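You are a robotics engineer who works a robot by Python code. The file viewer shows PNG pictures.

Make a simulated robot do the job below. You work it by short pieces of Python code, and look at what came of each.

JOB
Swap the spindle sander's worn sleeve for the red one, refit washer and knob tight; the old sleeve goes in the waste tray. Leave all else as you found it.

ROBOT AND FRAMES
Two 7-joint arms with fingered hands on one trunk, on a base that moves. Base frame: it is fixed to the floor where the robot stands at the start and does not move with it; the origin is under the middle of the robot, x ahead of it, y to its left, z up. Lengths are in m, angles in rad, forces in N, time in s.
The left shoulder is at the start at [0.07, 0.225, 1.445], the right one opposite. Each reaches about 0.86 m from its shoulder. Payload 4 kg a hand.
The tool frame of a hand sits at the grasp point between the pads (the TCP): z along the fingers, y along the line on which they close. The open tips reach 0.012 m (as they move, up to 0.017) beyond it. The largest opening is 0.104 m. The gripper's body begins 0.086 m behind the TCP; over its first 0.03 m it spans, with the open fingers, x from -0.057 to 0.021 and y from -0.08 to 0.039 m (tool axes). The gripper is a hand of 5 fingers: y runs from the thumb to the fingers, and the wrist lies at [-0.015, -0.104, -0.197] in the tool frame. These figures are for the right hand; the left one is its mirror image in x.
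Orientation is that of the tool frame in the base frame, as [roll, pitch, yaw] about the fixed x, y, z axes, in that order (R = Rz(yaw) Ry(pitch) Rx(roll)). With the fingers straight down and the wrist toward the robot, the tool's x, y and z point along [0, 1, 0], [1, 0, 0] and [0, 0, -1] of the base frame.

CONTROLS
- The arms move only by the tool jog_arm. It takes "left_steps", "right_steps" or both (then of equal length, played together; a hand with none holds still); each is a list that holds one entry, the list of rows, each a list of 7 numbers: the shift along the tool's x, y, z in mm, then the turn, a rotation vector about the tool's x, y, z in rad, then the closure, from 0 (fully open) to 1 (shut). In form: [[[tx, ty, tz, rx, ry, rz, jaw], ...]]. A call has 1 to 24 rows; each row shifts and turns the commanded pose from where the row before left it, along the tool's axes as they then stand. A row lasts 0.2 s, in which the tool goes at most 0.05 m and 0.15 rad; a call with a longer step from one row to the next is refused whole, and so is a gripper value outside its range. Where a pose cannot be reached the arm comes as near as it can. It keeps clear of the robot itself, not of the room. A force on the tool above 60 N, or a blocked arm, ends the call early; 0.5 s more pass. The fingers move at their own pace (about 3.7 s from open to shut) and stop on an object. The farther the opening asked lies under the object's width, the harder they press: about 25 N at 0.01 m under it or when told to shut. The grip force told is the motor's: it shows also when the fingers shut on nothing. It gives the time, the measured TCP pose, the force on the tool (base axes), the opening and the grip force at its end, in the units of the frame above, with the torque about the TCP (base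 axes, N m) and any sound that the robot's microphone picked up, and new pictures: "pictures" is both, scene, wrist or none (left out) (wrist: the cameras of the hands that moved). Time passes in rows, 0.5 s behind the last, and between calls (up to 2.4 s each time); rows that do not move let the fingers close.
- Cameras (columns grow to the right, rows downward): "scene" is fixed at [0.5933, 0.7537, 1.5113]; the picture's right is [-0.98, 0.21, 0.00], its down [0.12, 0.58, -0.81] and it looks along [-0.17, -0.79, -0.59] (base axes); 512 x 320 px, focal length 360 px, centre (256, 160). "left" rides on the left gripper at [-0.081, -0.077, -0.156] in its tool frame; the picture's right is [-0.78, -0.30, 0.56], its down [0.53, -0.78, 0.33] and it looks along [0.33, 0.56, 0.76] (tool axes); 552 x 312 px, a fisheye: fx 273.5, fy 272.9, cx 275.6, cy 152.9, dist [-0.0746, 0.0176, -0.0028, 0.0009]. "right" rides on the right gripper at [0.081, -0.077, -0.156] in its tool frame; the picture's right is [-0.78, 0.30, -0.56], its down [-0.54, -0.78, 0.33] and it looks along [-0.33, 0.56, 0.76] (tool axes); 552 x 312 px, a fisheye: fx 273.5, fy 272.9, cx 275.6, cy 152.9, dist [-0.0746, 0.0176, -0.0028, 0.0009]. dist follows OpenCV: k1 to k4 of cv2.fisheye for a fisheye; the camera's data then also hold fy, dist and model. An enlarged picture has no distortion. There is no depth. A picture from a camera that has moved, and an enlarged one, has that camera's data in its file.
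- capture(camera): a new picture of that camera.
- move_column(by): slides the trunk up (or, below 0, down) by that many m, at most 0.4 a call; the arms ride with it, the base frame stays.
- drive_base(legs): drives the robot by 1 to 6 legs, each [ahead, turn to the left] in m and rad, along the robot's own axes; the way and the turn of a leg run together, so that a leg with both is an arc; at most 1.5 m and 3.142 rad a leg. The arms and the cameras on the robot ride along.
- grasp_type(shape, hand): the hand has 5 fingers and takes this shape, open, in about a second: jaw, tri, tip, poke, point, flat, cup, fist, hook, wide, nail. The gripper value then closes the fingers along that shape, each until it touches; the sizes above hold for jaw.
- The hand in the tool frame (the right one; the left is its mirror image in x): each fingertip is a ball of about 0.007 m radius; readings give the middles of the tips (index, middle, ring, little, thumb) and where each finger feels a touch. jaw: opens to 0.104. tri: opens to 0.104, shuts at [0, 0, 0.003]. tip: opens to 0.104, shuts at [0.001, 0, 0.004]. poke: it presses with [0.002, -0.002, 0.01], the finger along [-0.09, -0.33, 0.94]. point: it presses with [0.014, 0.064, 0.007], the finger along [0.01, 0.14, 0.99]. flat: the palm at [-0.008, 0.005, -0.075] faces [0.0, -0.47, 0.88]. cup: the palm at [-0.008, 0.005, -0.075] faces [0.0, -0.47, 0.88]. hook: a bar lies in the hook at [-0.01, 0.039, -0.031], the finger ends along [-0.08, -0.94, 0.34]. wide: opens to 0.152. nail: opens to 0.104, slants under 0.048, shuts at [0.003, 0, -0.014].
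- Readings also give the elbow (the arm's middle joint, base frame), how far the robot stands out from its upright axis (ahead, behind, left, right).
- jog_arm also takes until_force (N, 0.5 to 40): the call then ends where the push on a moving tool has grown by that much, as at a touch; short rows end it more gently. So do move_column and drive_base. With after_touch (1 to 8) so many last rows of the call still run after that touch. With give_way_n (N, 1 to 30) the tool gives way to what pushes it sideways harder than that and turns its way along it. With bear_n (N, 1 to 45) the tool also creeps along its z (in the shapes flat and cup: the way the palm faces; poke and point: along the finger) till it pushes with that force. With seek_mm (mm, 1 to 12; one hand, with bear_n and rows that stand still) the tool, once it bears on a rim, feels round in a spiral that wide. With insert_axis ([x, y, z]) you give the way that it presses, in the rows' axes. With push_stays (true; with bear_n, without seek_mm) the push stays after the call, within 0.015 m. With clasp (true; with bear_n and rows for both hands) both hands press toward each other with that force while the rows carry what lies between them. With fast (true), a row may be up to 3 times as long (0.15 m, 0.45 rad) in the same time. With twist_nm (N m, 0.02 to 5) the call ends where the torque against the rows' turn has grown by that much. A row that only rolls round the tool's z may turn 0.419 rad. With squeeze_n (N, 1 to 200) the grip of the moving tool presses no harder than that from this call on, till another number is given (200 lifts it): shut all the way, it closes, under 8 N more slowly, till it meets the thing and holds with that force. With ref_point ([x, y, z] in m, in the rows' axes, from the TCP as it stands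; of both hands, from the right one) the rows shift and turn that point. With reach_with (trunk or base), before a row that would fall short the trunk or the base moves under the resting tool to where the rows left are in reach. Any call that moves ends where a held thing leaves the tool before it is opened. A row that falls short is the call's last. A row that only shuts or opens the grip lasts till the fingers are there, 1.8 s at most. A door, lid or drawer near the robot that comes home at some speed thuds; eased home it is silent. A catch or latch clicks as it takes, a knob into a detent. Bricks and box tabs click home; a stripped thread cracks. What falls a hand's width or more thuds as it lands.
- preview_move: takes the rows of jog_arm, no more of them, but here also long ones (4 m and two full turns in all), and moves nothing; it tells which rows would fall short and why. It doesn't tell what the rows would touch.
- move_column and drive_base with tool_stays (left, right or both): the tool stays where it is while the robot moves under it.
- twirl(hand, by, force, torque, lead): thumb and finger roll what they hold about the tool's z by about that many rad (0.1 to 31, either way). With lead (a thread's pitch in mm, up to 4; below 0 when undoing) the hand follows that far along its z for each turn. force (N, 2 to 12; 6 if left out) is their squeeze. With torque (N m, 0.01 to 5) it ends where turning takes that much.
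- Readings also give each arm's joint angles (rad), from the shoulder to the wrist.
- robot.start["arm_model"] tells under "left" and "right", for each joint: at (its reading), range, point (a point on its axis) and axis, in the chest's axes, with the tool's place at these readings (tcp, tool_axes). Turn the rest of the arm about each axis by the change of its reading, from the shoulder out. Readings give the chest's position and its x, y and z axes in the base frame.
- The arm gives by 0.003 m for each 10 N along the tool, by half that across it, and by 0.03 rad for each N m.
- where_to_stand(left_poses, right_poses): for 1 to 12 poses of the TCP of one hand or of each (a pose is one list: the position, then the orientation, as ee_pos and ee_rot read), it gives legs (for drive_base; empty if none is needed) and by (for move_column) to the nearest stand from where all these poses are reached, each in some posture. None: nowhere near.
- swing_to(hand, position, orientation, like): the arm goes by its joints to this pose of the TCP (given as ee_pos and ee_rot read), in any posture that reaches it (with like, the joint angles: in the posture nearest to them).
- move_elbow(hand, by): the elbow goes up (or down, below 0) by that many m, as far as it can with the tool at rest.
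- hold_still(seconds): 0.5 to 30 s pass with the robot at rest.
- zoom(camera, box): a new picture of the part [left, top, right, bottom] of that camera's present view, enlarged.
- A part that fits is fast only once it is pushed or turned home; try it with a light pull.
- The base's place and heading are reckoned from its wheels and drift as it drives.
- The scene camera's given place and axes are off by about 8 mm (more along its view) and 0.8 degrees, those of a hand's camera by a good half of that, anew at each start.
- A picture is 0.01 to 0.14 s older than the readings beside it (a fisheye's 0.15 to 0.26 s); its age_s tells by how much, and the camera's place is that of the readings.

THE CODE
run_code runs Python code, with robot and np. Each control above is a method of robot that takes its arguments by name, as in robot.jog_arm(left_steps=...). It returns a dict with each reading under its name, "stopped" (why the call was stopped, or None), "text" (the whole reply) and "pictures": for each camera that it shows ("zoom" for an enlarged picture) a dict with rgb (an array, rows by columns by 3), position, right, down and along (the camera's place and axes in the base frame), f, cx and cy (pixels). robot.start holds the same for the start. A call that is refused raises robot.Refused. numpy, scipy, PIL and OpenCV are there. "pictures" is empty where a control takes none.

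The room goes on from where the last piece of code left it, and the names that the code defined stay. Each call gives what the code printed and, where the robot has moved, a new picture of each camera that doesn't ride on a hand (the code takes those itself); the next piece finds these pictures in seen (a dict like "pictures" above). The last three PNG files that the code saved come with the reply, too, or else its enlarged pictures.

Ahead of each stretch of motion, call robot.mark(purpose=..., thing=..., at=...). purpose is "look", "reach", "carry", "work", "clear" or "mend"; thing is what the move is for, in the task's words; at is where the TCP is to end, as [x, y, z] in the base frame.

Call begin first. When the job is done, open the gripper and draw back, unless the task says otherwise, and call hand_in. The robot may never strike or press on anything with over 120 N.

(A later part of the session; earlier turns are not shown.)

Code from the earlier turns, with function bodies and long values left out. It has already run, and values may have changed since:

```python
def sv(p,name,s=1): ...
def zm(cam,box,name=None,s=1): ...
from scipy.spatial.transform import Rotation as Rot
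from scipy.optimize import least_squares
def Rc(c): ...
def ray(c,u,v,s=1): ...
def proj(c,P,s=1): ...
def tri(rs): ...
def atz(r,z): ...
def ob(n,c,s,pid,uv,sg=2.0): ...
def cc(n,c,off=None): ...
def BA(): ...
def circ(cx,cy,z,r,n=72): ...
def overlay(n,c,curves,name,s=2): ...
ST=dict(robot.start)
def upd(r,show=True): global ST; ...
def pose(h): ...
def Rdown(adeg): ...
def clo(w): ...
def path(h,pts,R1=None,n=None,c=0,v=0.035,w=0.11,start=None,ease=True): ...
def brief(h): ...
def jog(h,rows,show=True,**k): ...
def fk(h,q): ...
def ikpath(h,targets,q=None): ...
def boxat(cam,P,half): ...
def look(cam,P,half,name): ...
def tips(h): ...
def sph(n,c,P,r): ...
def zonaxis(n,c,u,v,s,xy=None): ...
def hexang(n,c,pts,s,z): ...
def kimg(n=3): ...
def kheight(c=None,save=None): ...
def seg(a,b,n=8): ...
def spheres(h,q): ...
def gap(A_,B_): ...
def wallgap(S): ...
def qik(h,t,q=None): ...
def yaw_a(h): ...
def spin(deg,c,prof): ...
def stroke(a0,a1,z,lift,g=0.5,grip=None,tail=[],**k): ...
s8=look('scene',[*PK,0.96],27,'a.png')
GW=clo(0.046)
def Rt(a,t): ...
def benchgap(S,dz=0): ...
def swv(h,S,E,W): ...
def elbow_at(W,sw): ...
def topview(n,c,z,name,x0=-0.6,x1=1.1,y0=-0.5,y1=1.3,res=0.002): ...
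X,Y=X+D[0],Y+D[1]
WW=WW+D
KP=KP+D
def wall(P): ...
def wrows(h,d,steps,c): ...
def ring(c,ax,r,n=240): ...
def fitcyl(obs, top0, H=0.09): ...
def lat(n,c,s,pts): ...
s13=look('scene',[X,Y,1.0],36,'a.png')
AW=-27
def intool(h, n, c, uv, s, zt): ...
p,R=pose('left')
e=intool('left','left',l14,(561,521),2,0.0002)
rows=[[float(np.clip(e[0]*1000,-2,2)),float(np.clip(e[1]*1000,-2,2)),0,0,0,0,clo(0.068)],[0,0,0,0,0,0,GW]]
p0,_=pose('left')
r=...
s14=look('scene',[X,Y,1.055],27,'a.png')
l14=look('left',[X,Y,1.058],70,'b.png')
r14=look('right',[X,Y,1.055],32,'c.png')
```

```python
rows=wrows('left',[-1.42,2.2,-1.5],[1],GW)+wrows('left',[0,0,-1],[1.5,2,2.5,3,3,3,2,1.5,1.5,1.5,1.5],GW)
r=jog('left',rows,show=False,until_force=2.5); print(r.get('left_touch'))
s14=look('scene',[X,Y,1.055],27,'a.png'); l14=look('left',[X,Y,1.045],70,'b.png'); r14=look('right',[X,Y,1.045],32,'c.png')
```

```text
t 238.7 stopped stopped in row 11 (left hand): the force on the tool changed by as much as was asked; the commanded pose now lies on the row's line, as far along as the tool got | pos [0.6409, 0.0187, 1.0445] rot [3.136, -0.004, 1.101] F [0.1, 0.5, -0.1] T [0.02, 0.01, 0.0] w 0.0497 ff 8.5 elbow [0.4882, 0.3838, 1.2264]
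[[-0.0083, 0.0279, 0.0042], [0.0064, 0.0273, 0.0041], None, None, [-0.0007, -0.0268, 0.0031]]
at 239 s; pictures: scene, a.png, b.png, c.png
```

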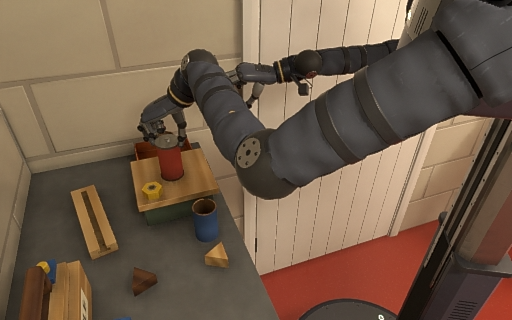

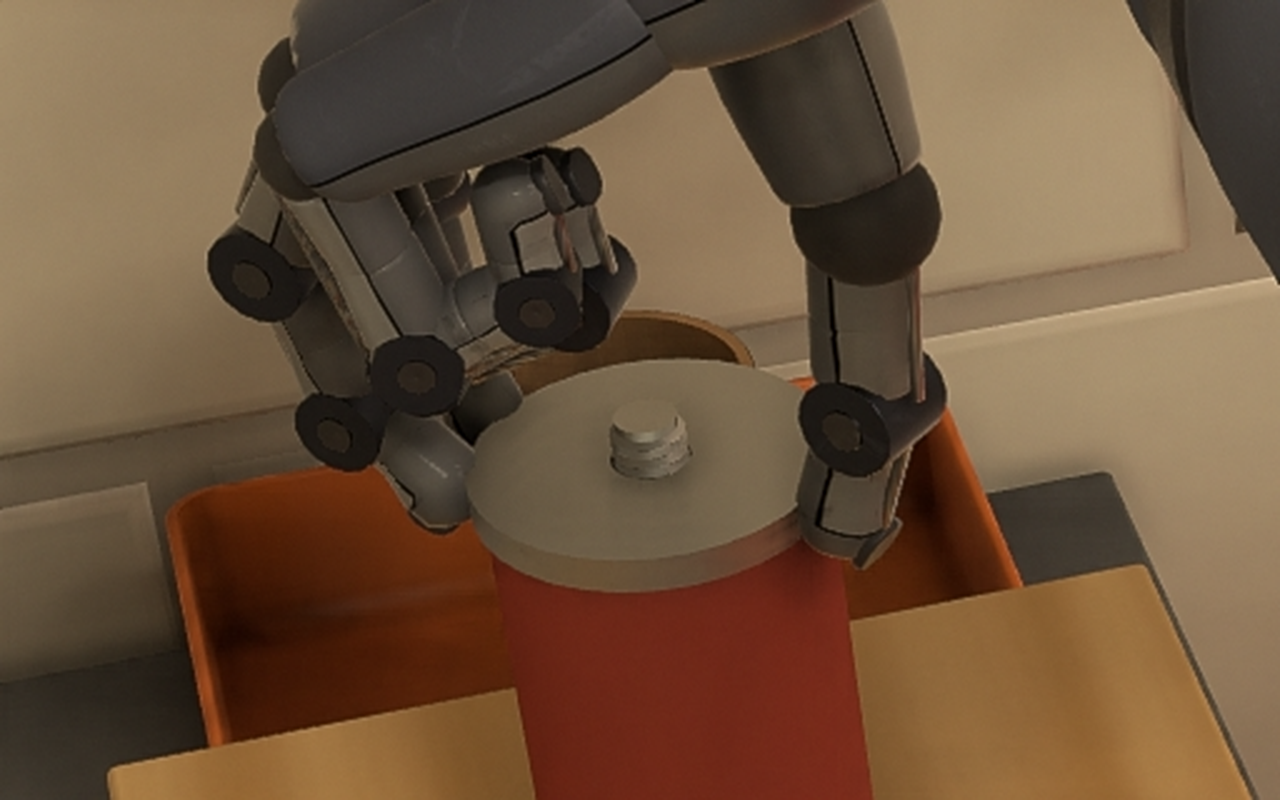

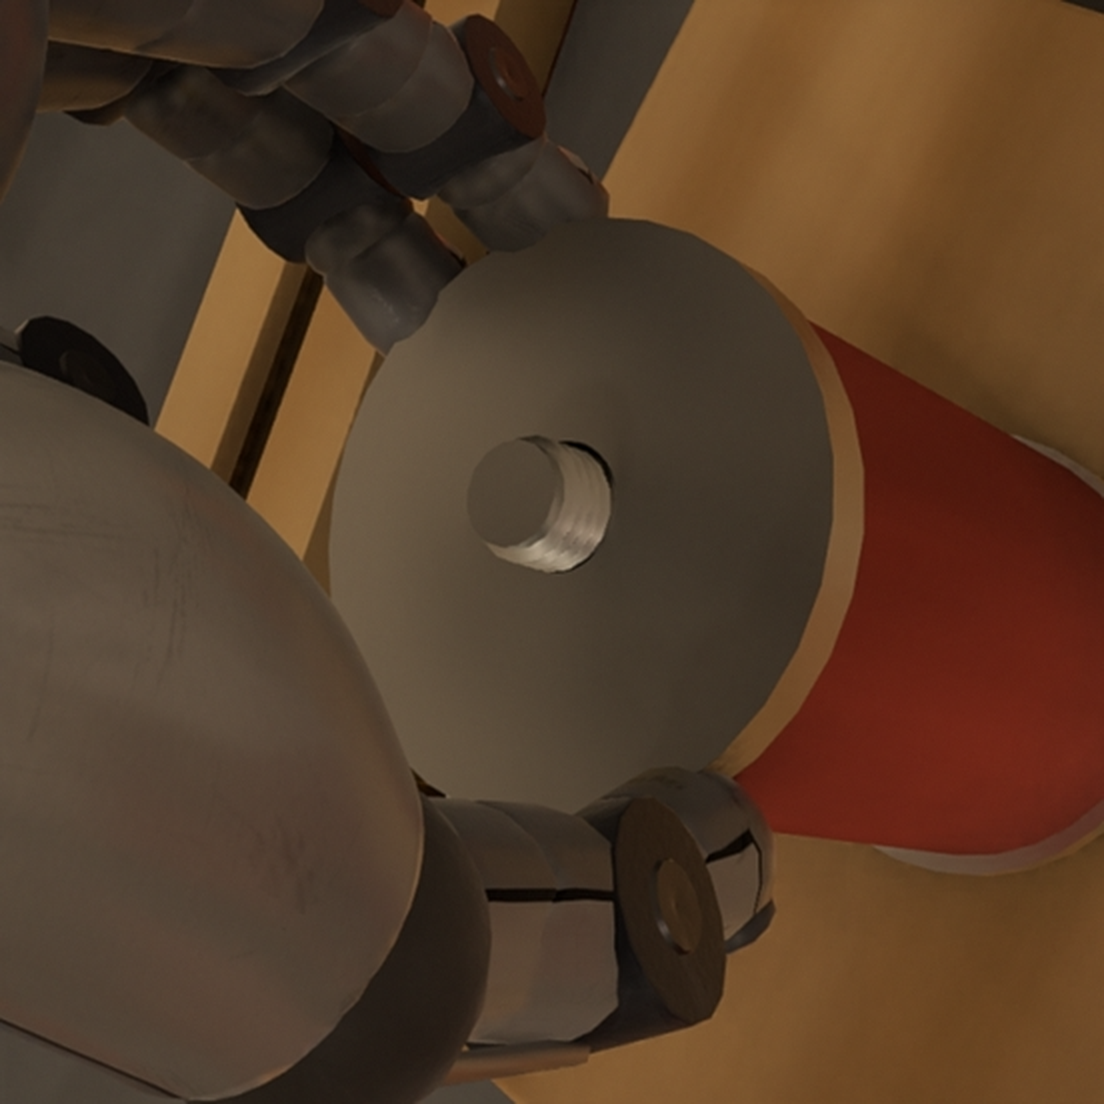

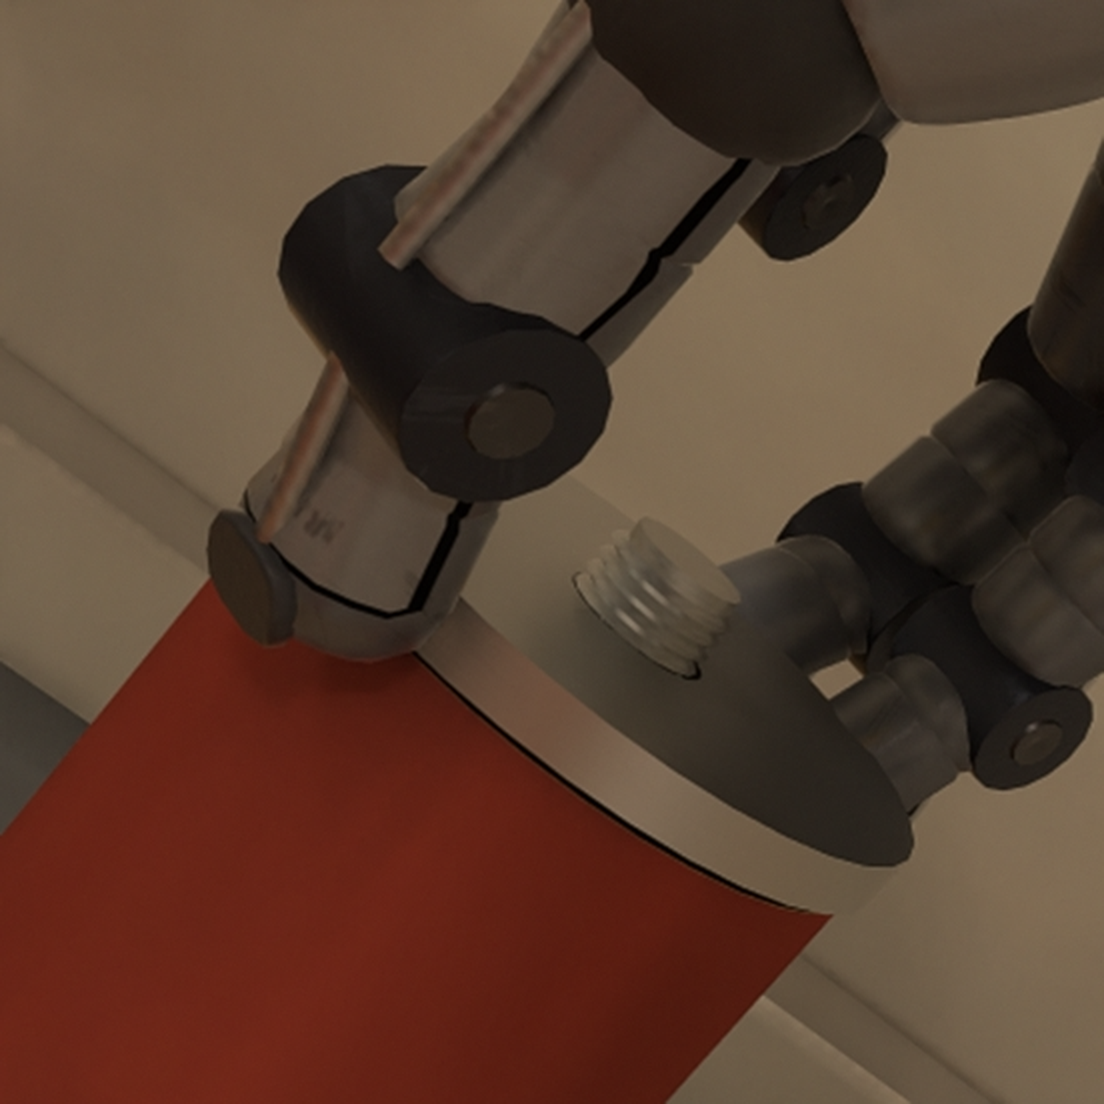

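```python
sk=look('scene',KP,27,'c.png')
P_=np.array([atz(ray(cc('scene',s8),*p,2.5),0.9646) for p in [(502,427),(592,492),(744,460),(800,364),(710,304)]]); ka=((np.degrees(np.arctan2(P_[:,1]-KP[1],P_[:,0]-KP[0]))+30)%60-30); print(ka); AK=float(ka.mean()-30)
robot.mark(purpose='clear',thing='washer',at=[X,Y,1.07])
r=jog('left',[[0,0,0,0,0,0,clo(0.072)]],show=False)
robot.mark(purpose='reach',thing='knob',at=[KP[0],KP[1],0.959])
r=jog('left',path('left',[[X+0.002,Y+0.003,1.08],[KP[0]+0.002,KP[1]+0.004,1.08],[KP[0],KP[1],1.0],[KP[0],KP[1],0.9615]],Rdown(AK),c=[clo(0.072)]*6+[clo(0.058)],v=0.022),show=False)
s14=look('scene',[KP[0],KP[1],0.96],27,'a.png'); l14=look('left',KP,75,'b.png'); r14=look('right',[0.67,0.055,0.99],50,'c.png')
```

```text
[8.1742 8.1705 7.542  7.6083 7.1446]
t 240.2 stopped None | pos [0.6409, 0.0185, 1.0449] rot [3.136, -0.004, 1.101] F [0.7, 0.4, -0.1] T [0.03, -0.03, 0.01] w 0.0735 ff 0.1 elbow [0.4882, 0.3838, 1.2264]
t 243.2 stopped None | pos [0.6899, 0.0834, 0.9607] rot [-3.139, -0.002, 1.182] F [0.6, 0.1, 0.5] T [-0.03, 0.01, -0.01] w 0.0578 ff 0.1 elbow [0.4845, 0.4202, 1.2057]
at 243 s; pictures: scene, a.png, b.png, c.png
```

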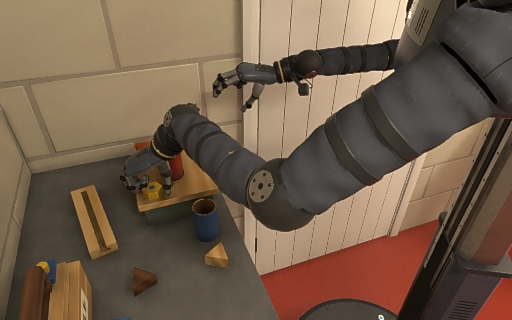

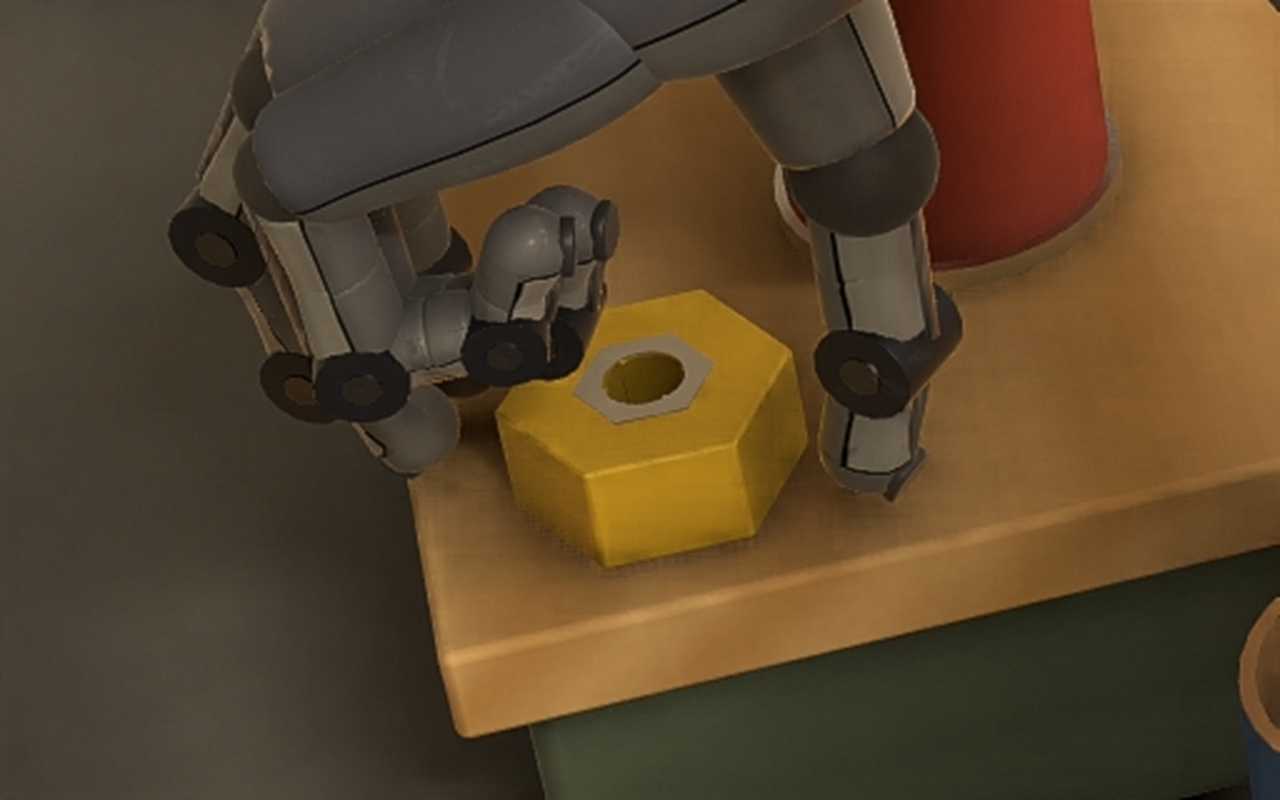

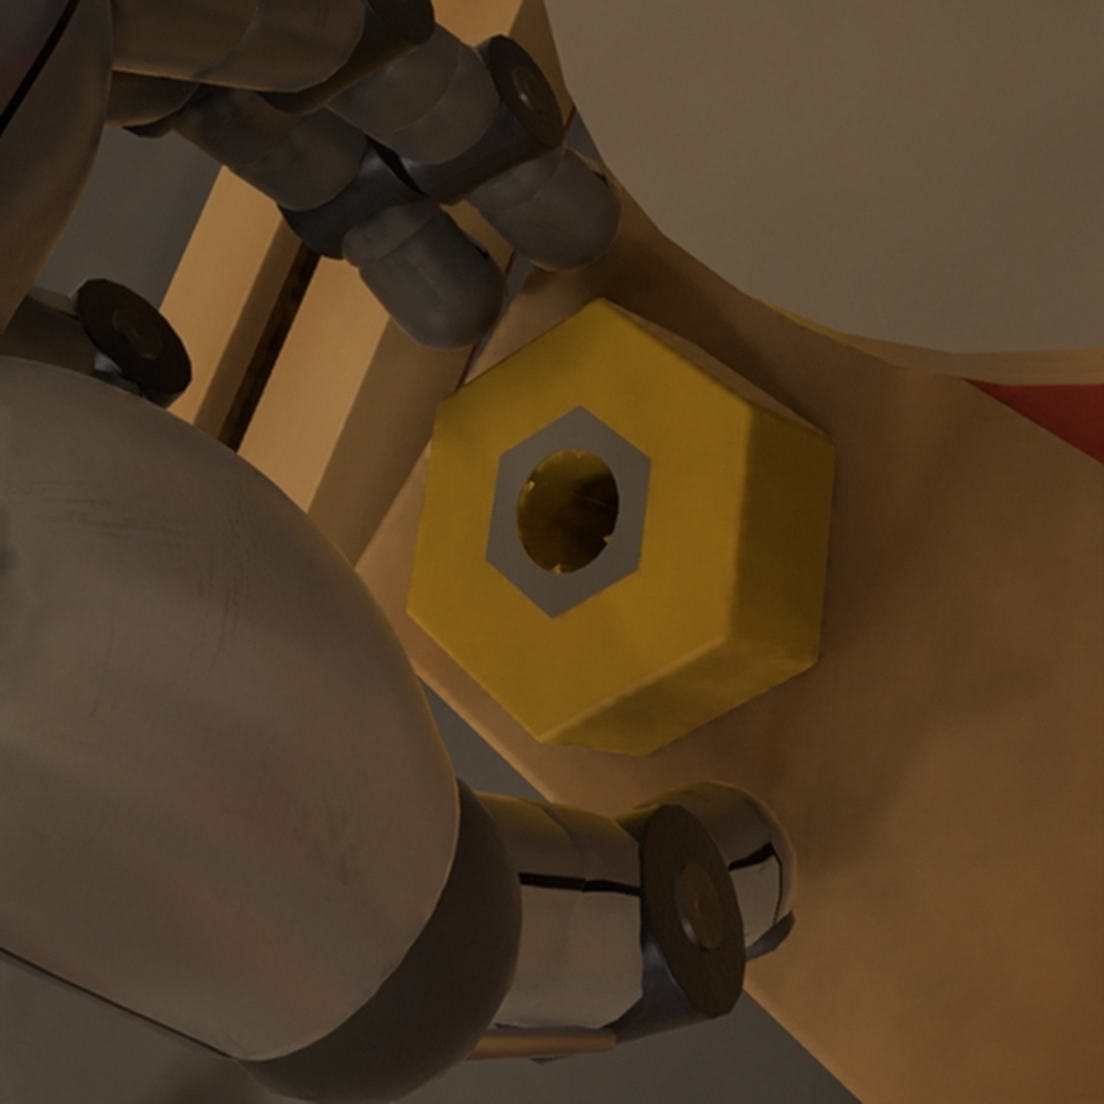

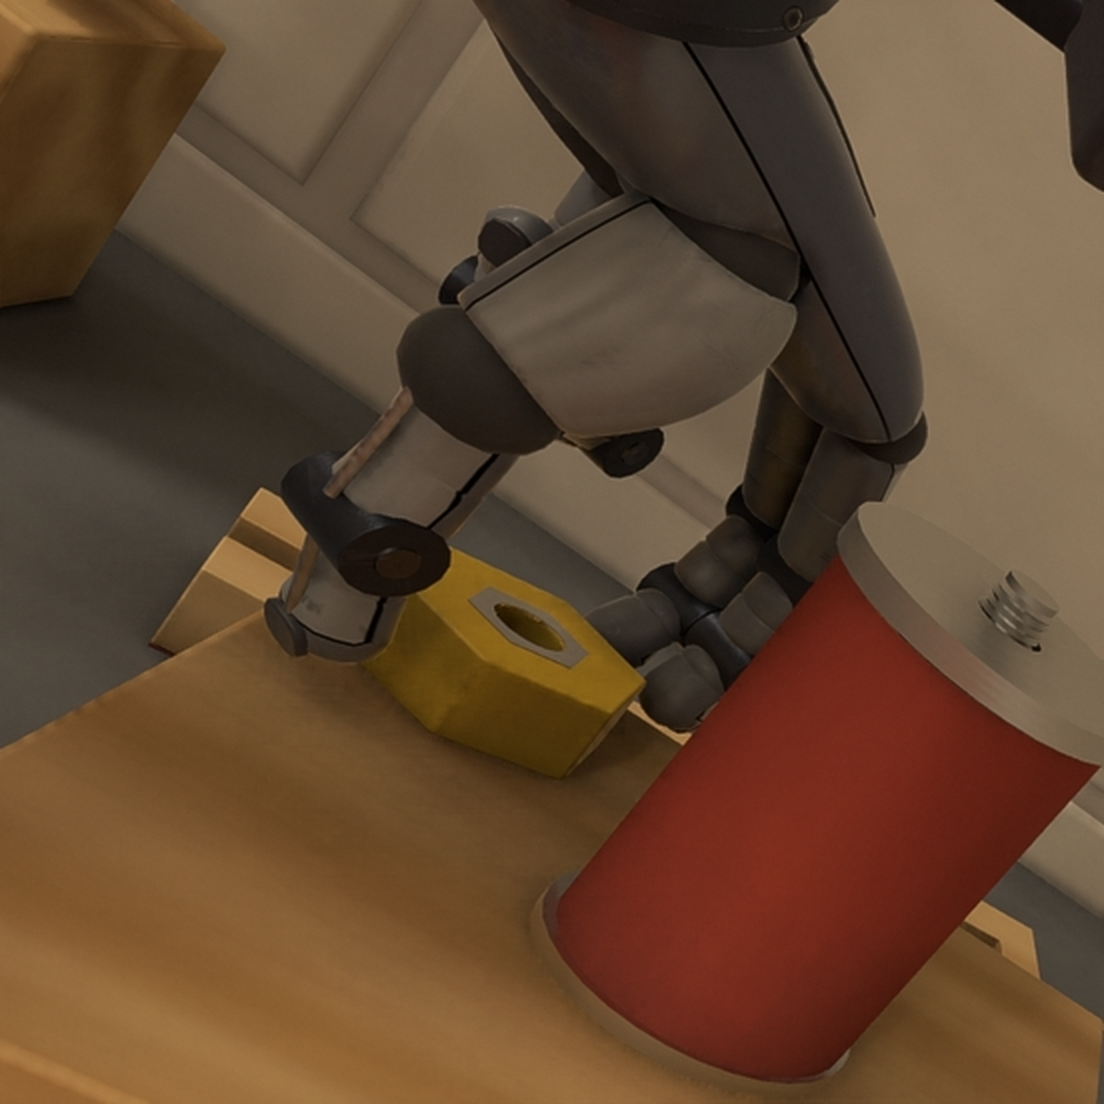

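```python
def knobfit(c,tops,bots,s=2,tilt=False):
    # corner k at angle 60k from the tool's x axis; result in tool axes (nominal camera mount + fitted offset)
    p,R=pose('left'); ct=dict(c); ct['position']=np.array([-0.081,-0.077,-0.156])+np.array([-0.0002,-0.0003,-0.0004])
    ct['right'],ct['down'],ct['along']=[np.array(v) for v in CAMT]; k=cc('left',ct)
    def f(x):
        Rk=Rot.from_rotvec([x[4]*tilt,x[5]*tilt,x[3]]).as_matrix(); out=[]
        for L,dz in [(tops,0),(bots,0.0191)]:
            for j,uv in L: out+=list(proj(k,x[:3]+Rk@[0.0228*np.cos(j*np.pi/3),0.0228*np.sin(j*np.pi/3),dz],s)[0]-uv)
        return np.array(out+[x[4],x[5]])
    S=least_squares(f,np.zeros(6),x_scale=0.01); print('knob top in tool mm',S.x[:3]*1000,'rot deg',np.degrees(S.x[3:]),'rms px',np.sqrt(np.mean(S.fun**2))); return S.x
CAMT=(Rot.from_euler('xyz',robot.start['left_ee_rot']).as_matrix().T@Rc(left0)).T; print(CAMT)
e=knobfit(l14,[(2,(601,297)),(1,(437,404)),(0,(405,611)),(5,(536,741)),(4,(727,641)),(3,(750,403))],[(3,(834,444)),(4,(817,663)),(5,(645,756))])
print(intool('left','left',l14,(568,511),2,-0.0045))
GK=clo(0.028)
rows=[[float(np.clip(e[0]*1000,-2,2)),float(np.clip(e[1]*1000,-2,2)),1.0,0,0,0,clo(0.052)],[0,0,0,0,0,0,GK]]
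r=jog('left',rows,show=False,squeeze_n=12); print(r.get('left_touch'))
assert ST['left_gripper_width']>0.031 and ST['left_finger_force']>5
robot.mark(purpose='carry',thing='knob',at=[X,Y,1.067])
p0,R0_=pose('left'); A0=14
r=jog('left',path('left',[[p0[0],p0[1]+0.005,1.02],[p0[0],p0[1]+0.008,1.092],[X,Y,1.092],[X-0.0005,Y,1.0725]],Rdown(A0),c=GK,v=0.022),show=False); print(r.get('left_touch'))
s14=look('scene',[X,Y,1.06],27,'a.png'); l15=look('left',[X,Y,1.07],75,'b.png'); r14=look('right',[X,Y,1.06],32,'c.png')
```

```text
[[-0.7759 -0.2955  0.5573]
 [ 0.5348 -0.7767  0.3328]
 [ 0.3345  0.5563  0.7607]]
knob top in tool mm [-1.1224 -1.699  -4.2108] rot deg [0.0511 0.     0.    ] rms px 1.555559838165449
[-0.0001 -0.0013 -0.0045]
t 244.5 stopped None | pos [0.6884, 0.0842, 0.9593] rot [-3.139, -0.002, 1.182] F [-0.6, -0.4, 0.6] T [0.01, 0.02, -0.03] w 0.0361 ff 11.8 elbow [0.4765, 0.423, 1.2049]
[[-0.0084, 0.0202, 0.0041], [0.009, 0.0203, 0.0035], None, None, [0.0004, -0.0195, 0.0036]]
t 247.6 stopped None | pos [0.6408, 0.0175, 1.073] rot [3.139, 0.003, 1.817] F [0.0, 0.6, 0.2] T [0.0, 0.0, -0.02] w 0.0351 ff 11.7 elbow [0.4888, 0.3089, 1.274]
[[-0.0097, 0.0192, 0.0039], [0.0077, 0.0199, 0.0044], None, None, [0.0, -0.02, 0.0028]]
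at 248 s; pictures: scene, a.png, b.png, c.png
```

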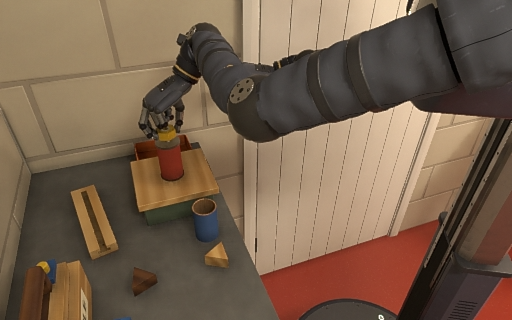

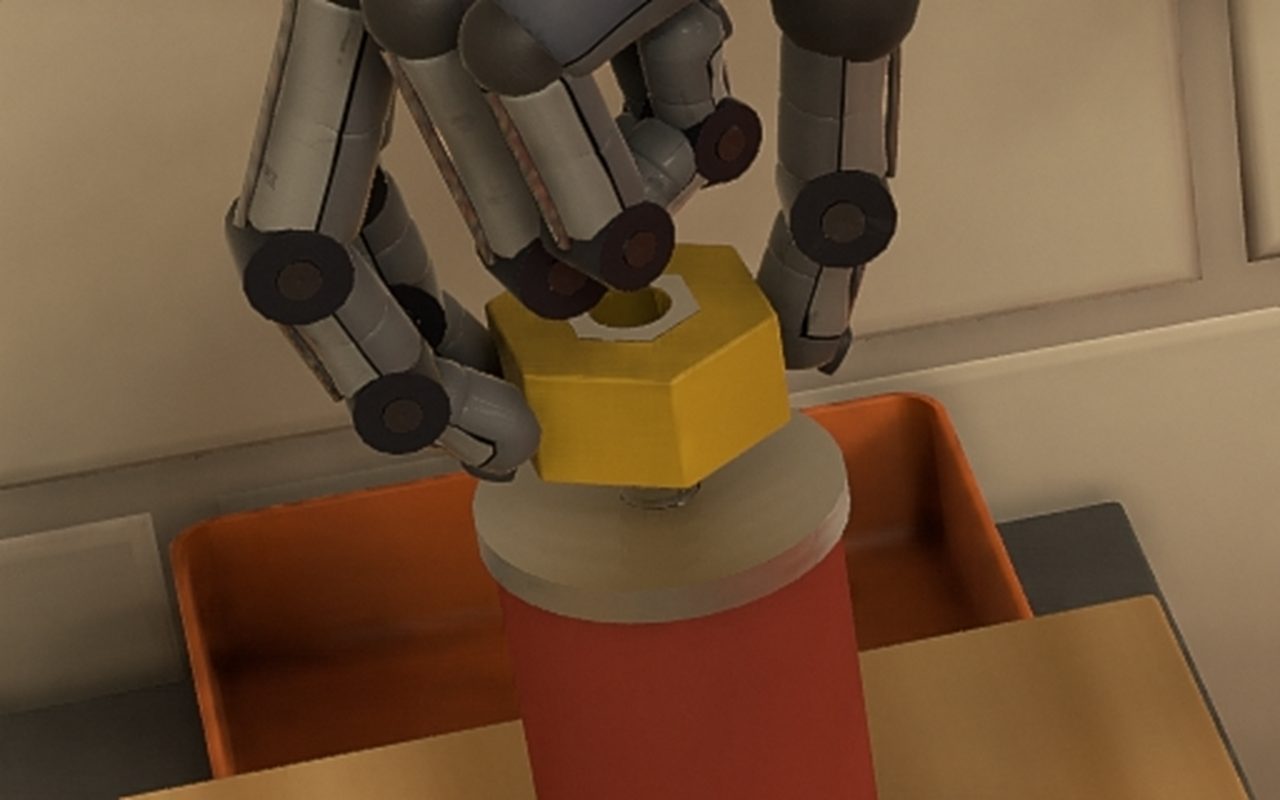

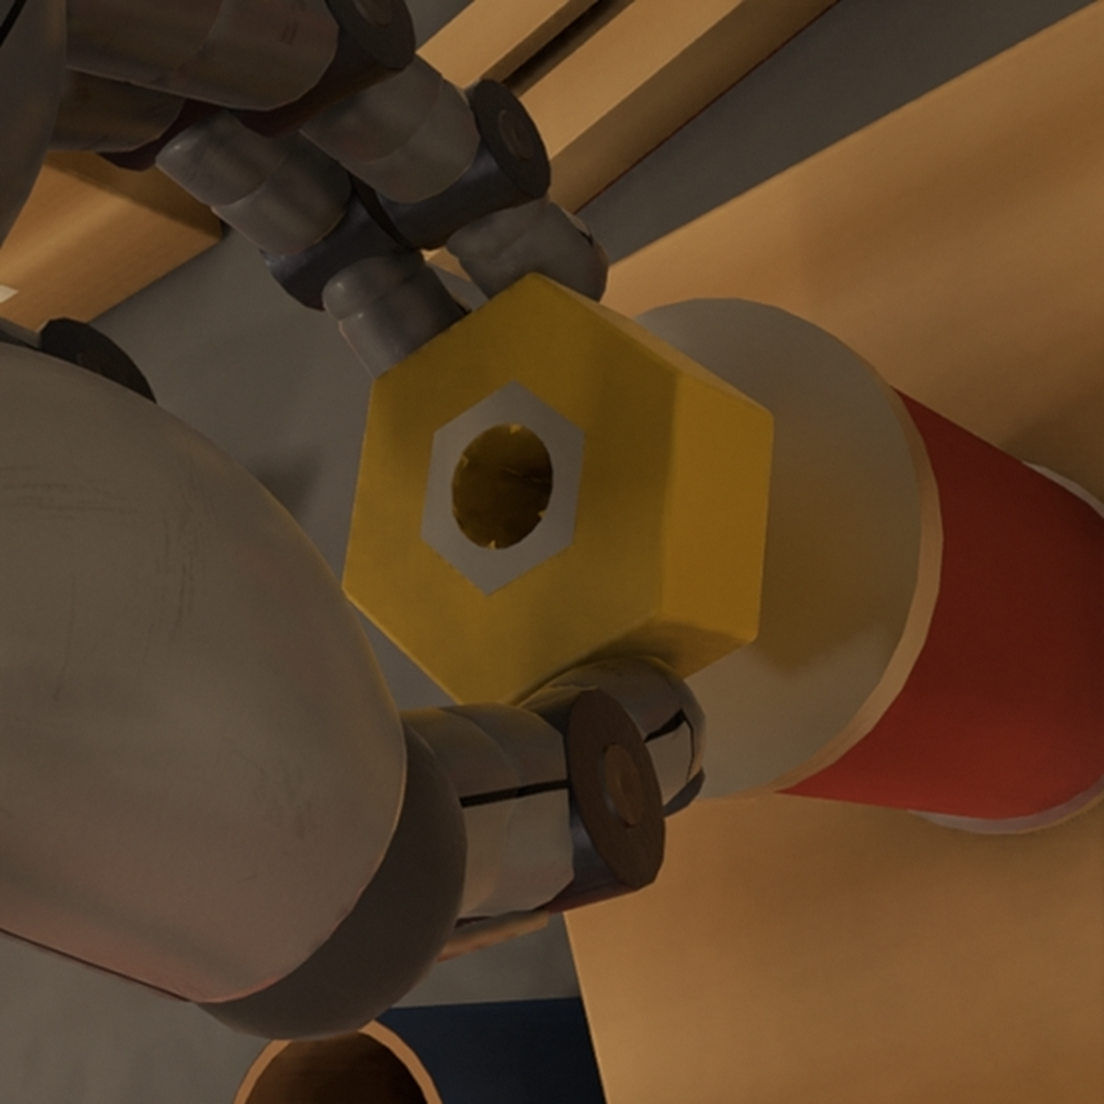

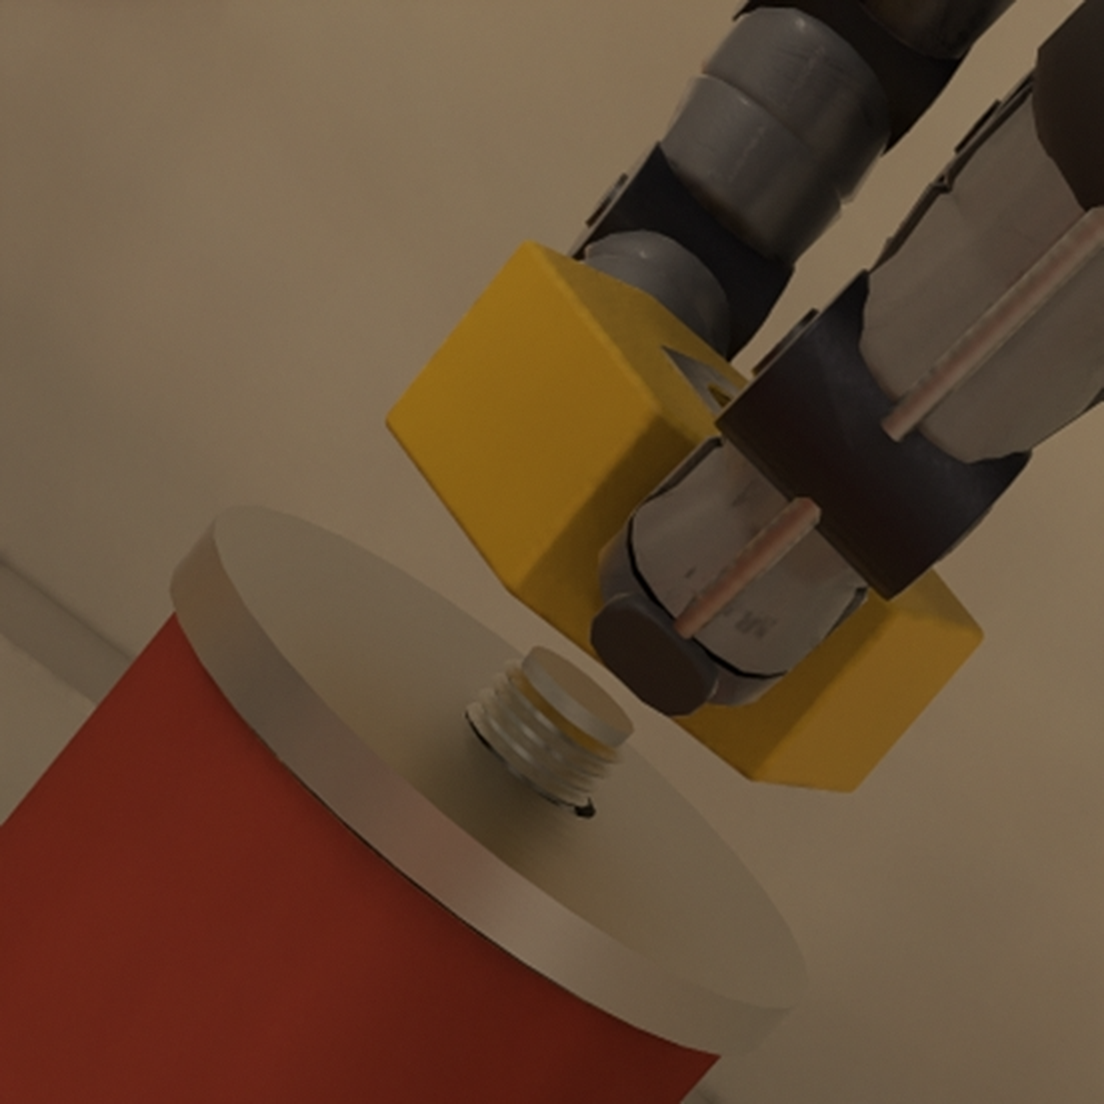

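```python
print('knob',lat('right',r14,2,[(385,421),(853,793),(528,240),(984,635)]),'stud',lat('right',r14,2,[(529,651),(633,730)]))
print('knob',lat('scene',s14,2.5,[(630,306),(485,306),(776,315),(791,421)]),'stud',lat('scene',s14,2.5,[(621,497),(700,490)]))
e=knobfit(l15,[(2,(534,273)),(1,(373,380)),(0,(341,588)),(4,(661,617)),(3,(681,374))],[(3,(774,416)),(4,(756,639))],tilt=True)
```

```text
knob (array([-0.064,  0.998]), [(23.04, 1.0599), (-21.83, 1.0624), (23.22, 1.0796), (-21.33, 1.0814)]) stud (array([-0.064,  0.998]), [(4.57, 1.0526), (-5.36, 1.0533)])
knob (array([0.998, 0.065]), [(0.16, 1.0793), (21.56, 1.0829), (-21.56, 1.0745), (-21.58, 1.0548)]) stud (array([0.998, 0.065]), [(6.16, 1.0449), (-6.07, 1.0442)])
knob top in tool mm [-1.1133 -1.4228 -7.3482] rot deg [-0.1427 -0.2517 -0.9142] rms px 1.1918281197345324
at 248 s; pictures: none, as the robot has not moved
```

```python
rows=wrows('left',[0.05,-1.0,-2.5],[1],GK)+wrows('left',[0,0,-1],[2,1.5,1,1,1,1,1],GK)
r=jog('left',rows,show=False,until_force=2.5); print(r.get('left_touch'))
s14=look('scene',[X,Y,1.06],27,'a.png'); r14=look('right',[X,Y,1.06],32,'c.png')
print(robot.preview_move(left_steps=[spin(-120,GK,[1,1.6,2,2,2,2,2,2,1.6,1])])['text'])
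```

```text
t 249.7 stopped stopped in row 8 (left hand): the force on the tool changed by as much as was asked; the commanded pose now lies on the row's line, as far along as the tool got | pos [0.6412, 0.0177, 1.066] rot [3.139, 0.001, 1.817] F [0.9, 1.5, -1.5] T [0.0, 0.01, -0.05] w 0.0354 ff 11.8 elbow [0.5041, 0.3156, 1.2908]
[[-0.009, 0.0208, 0.0043], [0.0088, 0.0207, 0.0033], None, None, [-0.0002, -0.0206, 0.0025]]
every row is in reach
left fingertips at the last pose, as now bent (base frame): [[0.626, -0.004, 1.063], [0.643, -0.009, 1.063], [0.666, 0.015, 1.133], [0.679, 0.014, 1.138], [0.648, 0.042, 1.063]]
at 250 s; pictures: scene, a.png, c.png
```

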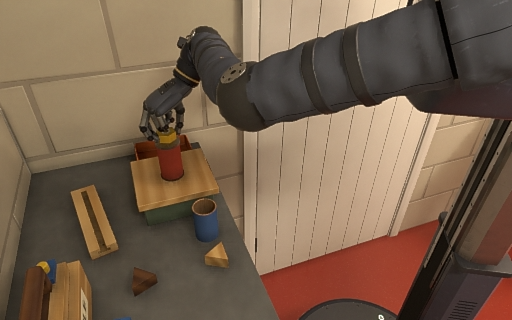

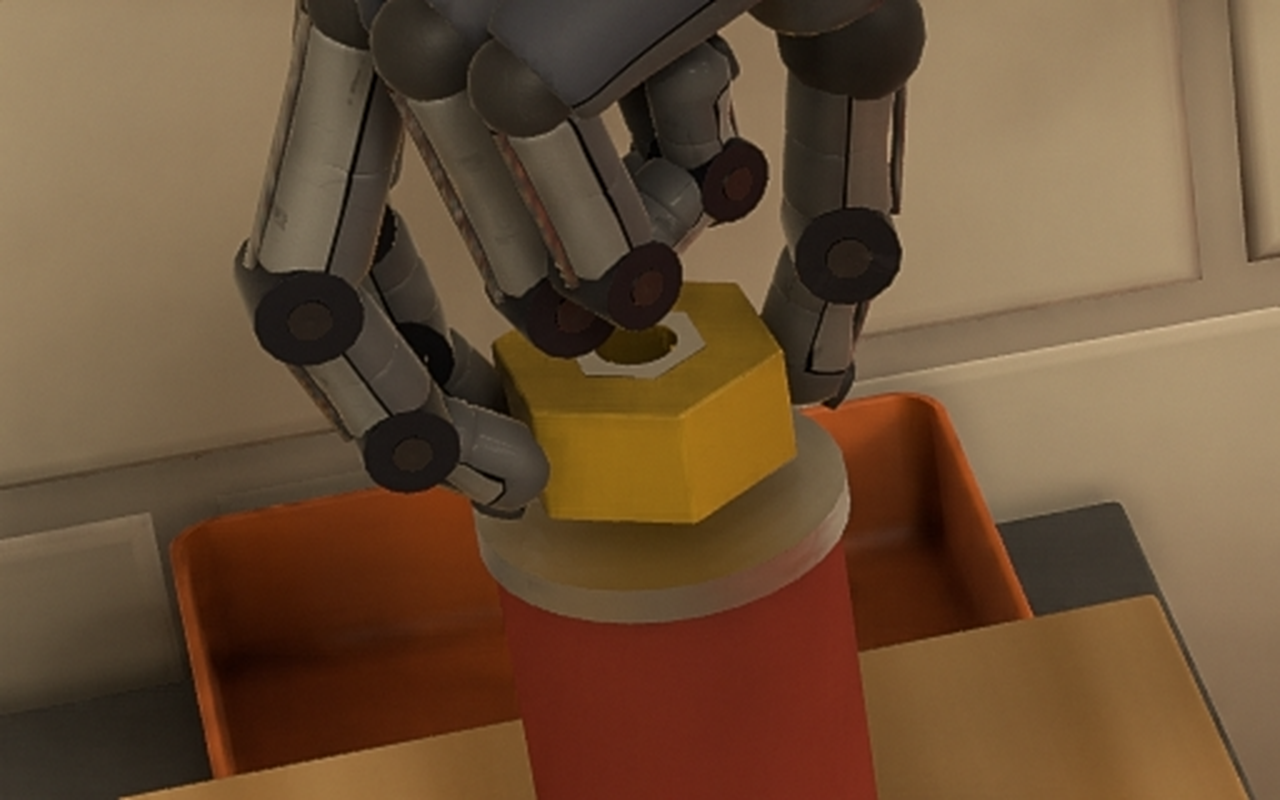

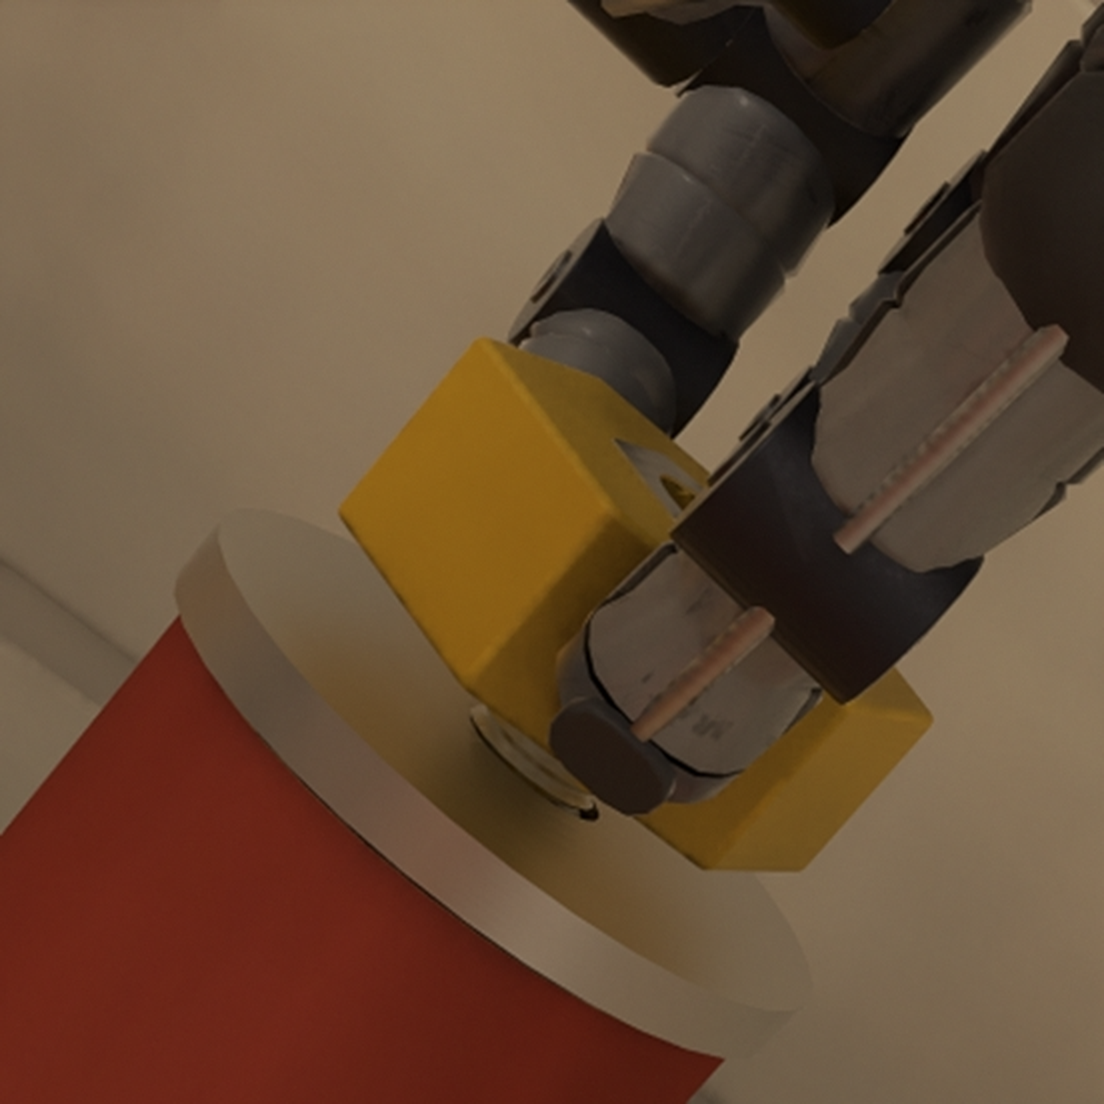

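```python
robot.mark(purpose='work',thing='knob',at=[X,Y,1.060])
r=jog('left',spin(-120,GK,[0.7,1.4,2,2,2,2,2,2,1.6,1]),bear_n=3,twist_nm=0.4)
s14=look('scene',[X,Y,1.06],27,'a.png'); r14=look('right',[X,Y,1.06],32,'b.png')
if not r['stopped']:
    r=jog('left',[[0,0,-1.5,0,0,0,GK],[0,0,-1.5,0,0,0,GK],[0,0,-0.8,0,0,0,GK]],show=False)
    r15=look('right',[X,Y,1.06],32,'c.png')
```

```text
t: 252.2
left_ee_pos: [0.6428, 0.0161, 1.065]
left_ee_rot: [3.131, -0.003, -0.278]
left_wrist_force: [4.2, 1.1, 2.6]
left_ft_torque: [0.07, -0.06, 0.07]
left_gripper_width: 0.0353
left_finger_force: 12.2
left_shape: tri
left_fingertips: [[-0.0096, 0.0259, 0.0038], [0.0091, 0.024, 0.005], [0.0246, -0.0031, -0.0653], [0.0373, -0.0066, -0.071], [-0.0008, -0.025, 0.0037]]
left_touch: [[-0.0092, 0.0197, 0.0039], [0.0095, 0.0185, 0.0036], -, -, [-0.0001, -0.0197, 0.0035]]
left_joint angles: [1.141, 0.108, -1.37, 0.941, 1.616, -0.948, -0.852]
left_elbow: [0.554, 0.3947, 1.3097]
right_ee_pos: [0.4723, -0.1094, 1.0699]
right_ee_rot: [2.49, 0.141, 1.462]
right_wrist_force: [0.8, 0.0, 0.0]
right_ft_torque: [-0.05, -0.01, -0.01]
right_gripper_width: 0.0774
right_finger_force: 0.0
right_shape: tri
right_fingertips: [[0.0085, 0.0453, 0.004], [-0.0089, 0.0451, 0.0041], [-0.0254, -0.0062, -0.0563], [-0.0369, -0.0084, -0.0616], [0.0002, -0.0465, 0.0033]]
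right_joint angles: [-0.377, 0.627, -0.129, 2.073, -0.042, -0.298, 0.435]
right_elbow: [-0.0409, -0.0854, 1.1895]
left joints allow a turn about the tool's z of: [0.349, -2.269]
trunk travel left (down, up): [-0.941, -0.001]
robot x, y, heading: [0.1206, 0.3006, -0.369]
stands out: [0.654, 0.27, 0.317, 0.492]
chest position: [0.1196, 0.2998, 1.446]
chest axes: [[0.9332, -0.3594, -0.0005], [0.3594, 0.9332, -0.0001], [0.0005, -0.0001, 1.0]]
stops so far: 2
t 252.8 stopped None | pos [0.6429, 0.0161, 1.0652] rot [3.132, -0.001, -0.278] F [3.2, 0.7, -0.1] T [0.03, 0.01, 0.01] w 0.0357 ff 12.4 elbow [0.554, 0.3947, 1.3097]
at 253 s; pictures: scene, a.png, b.png, c.png
```

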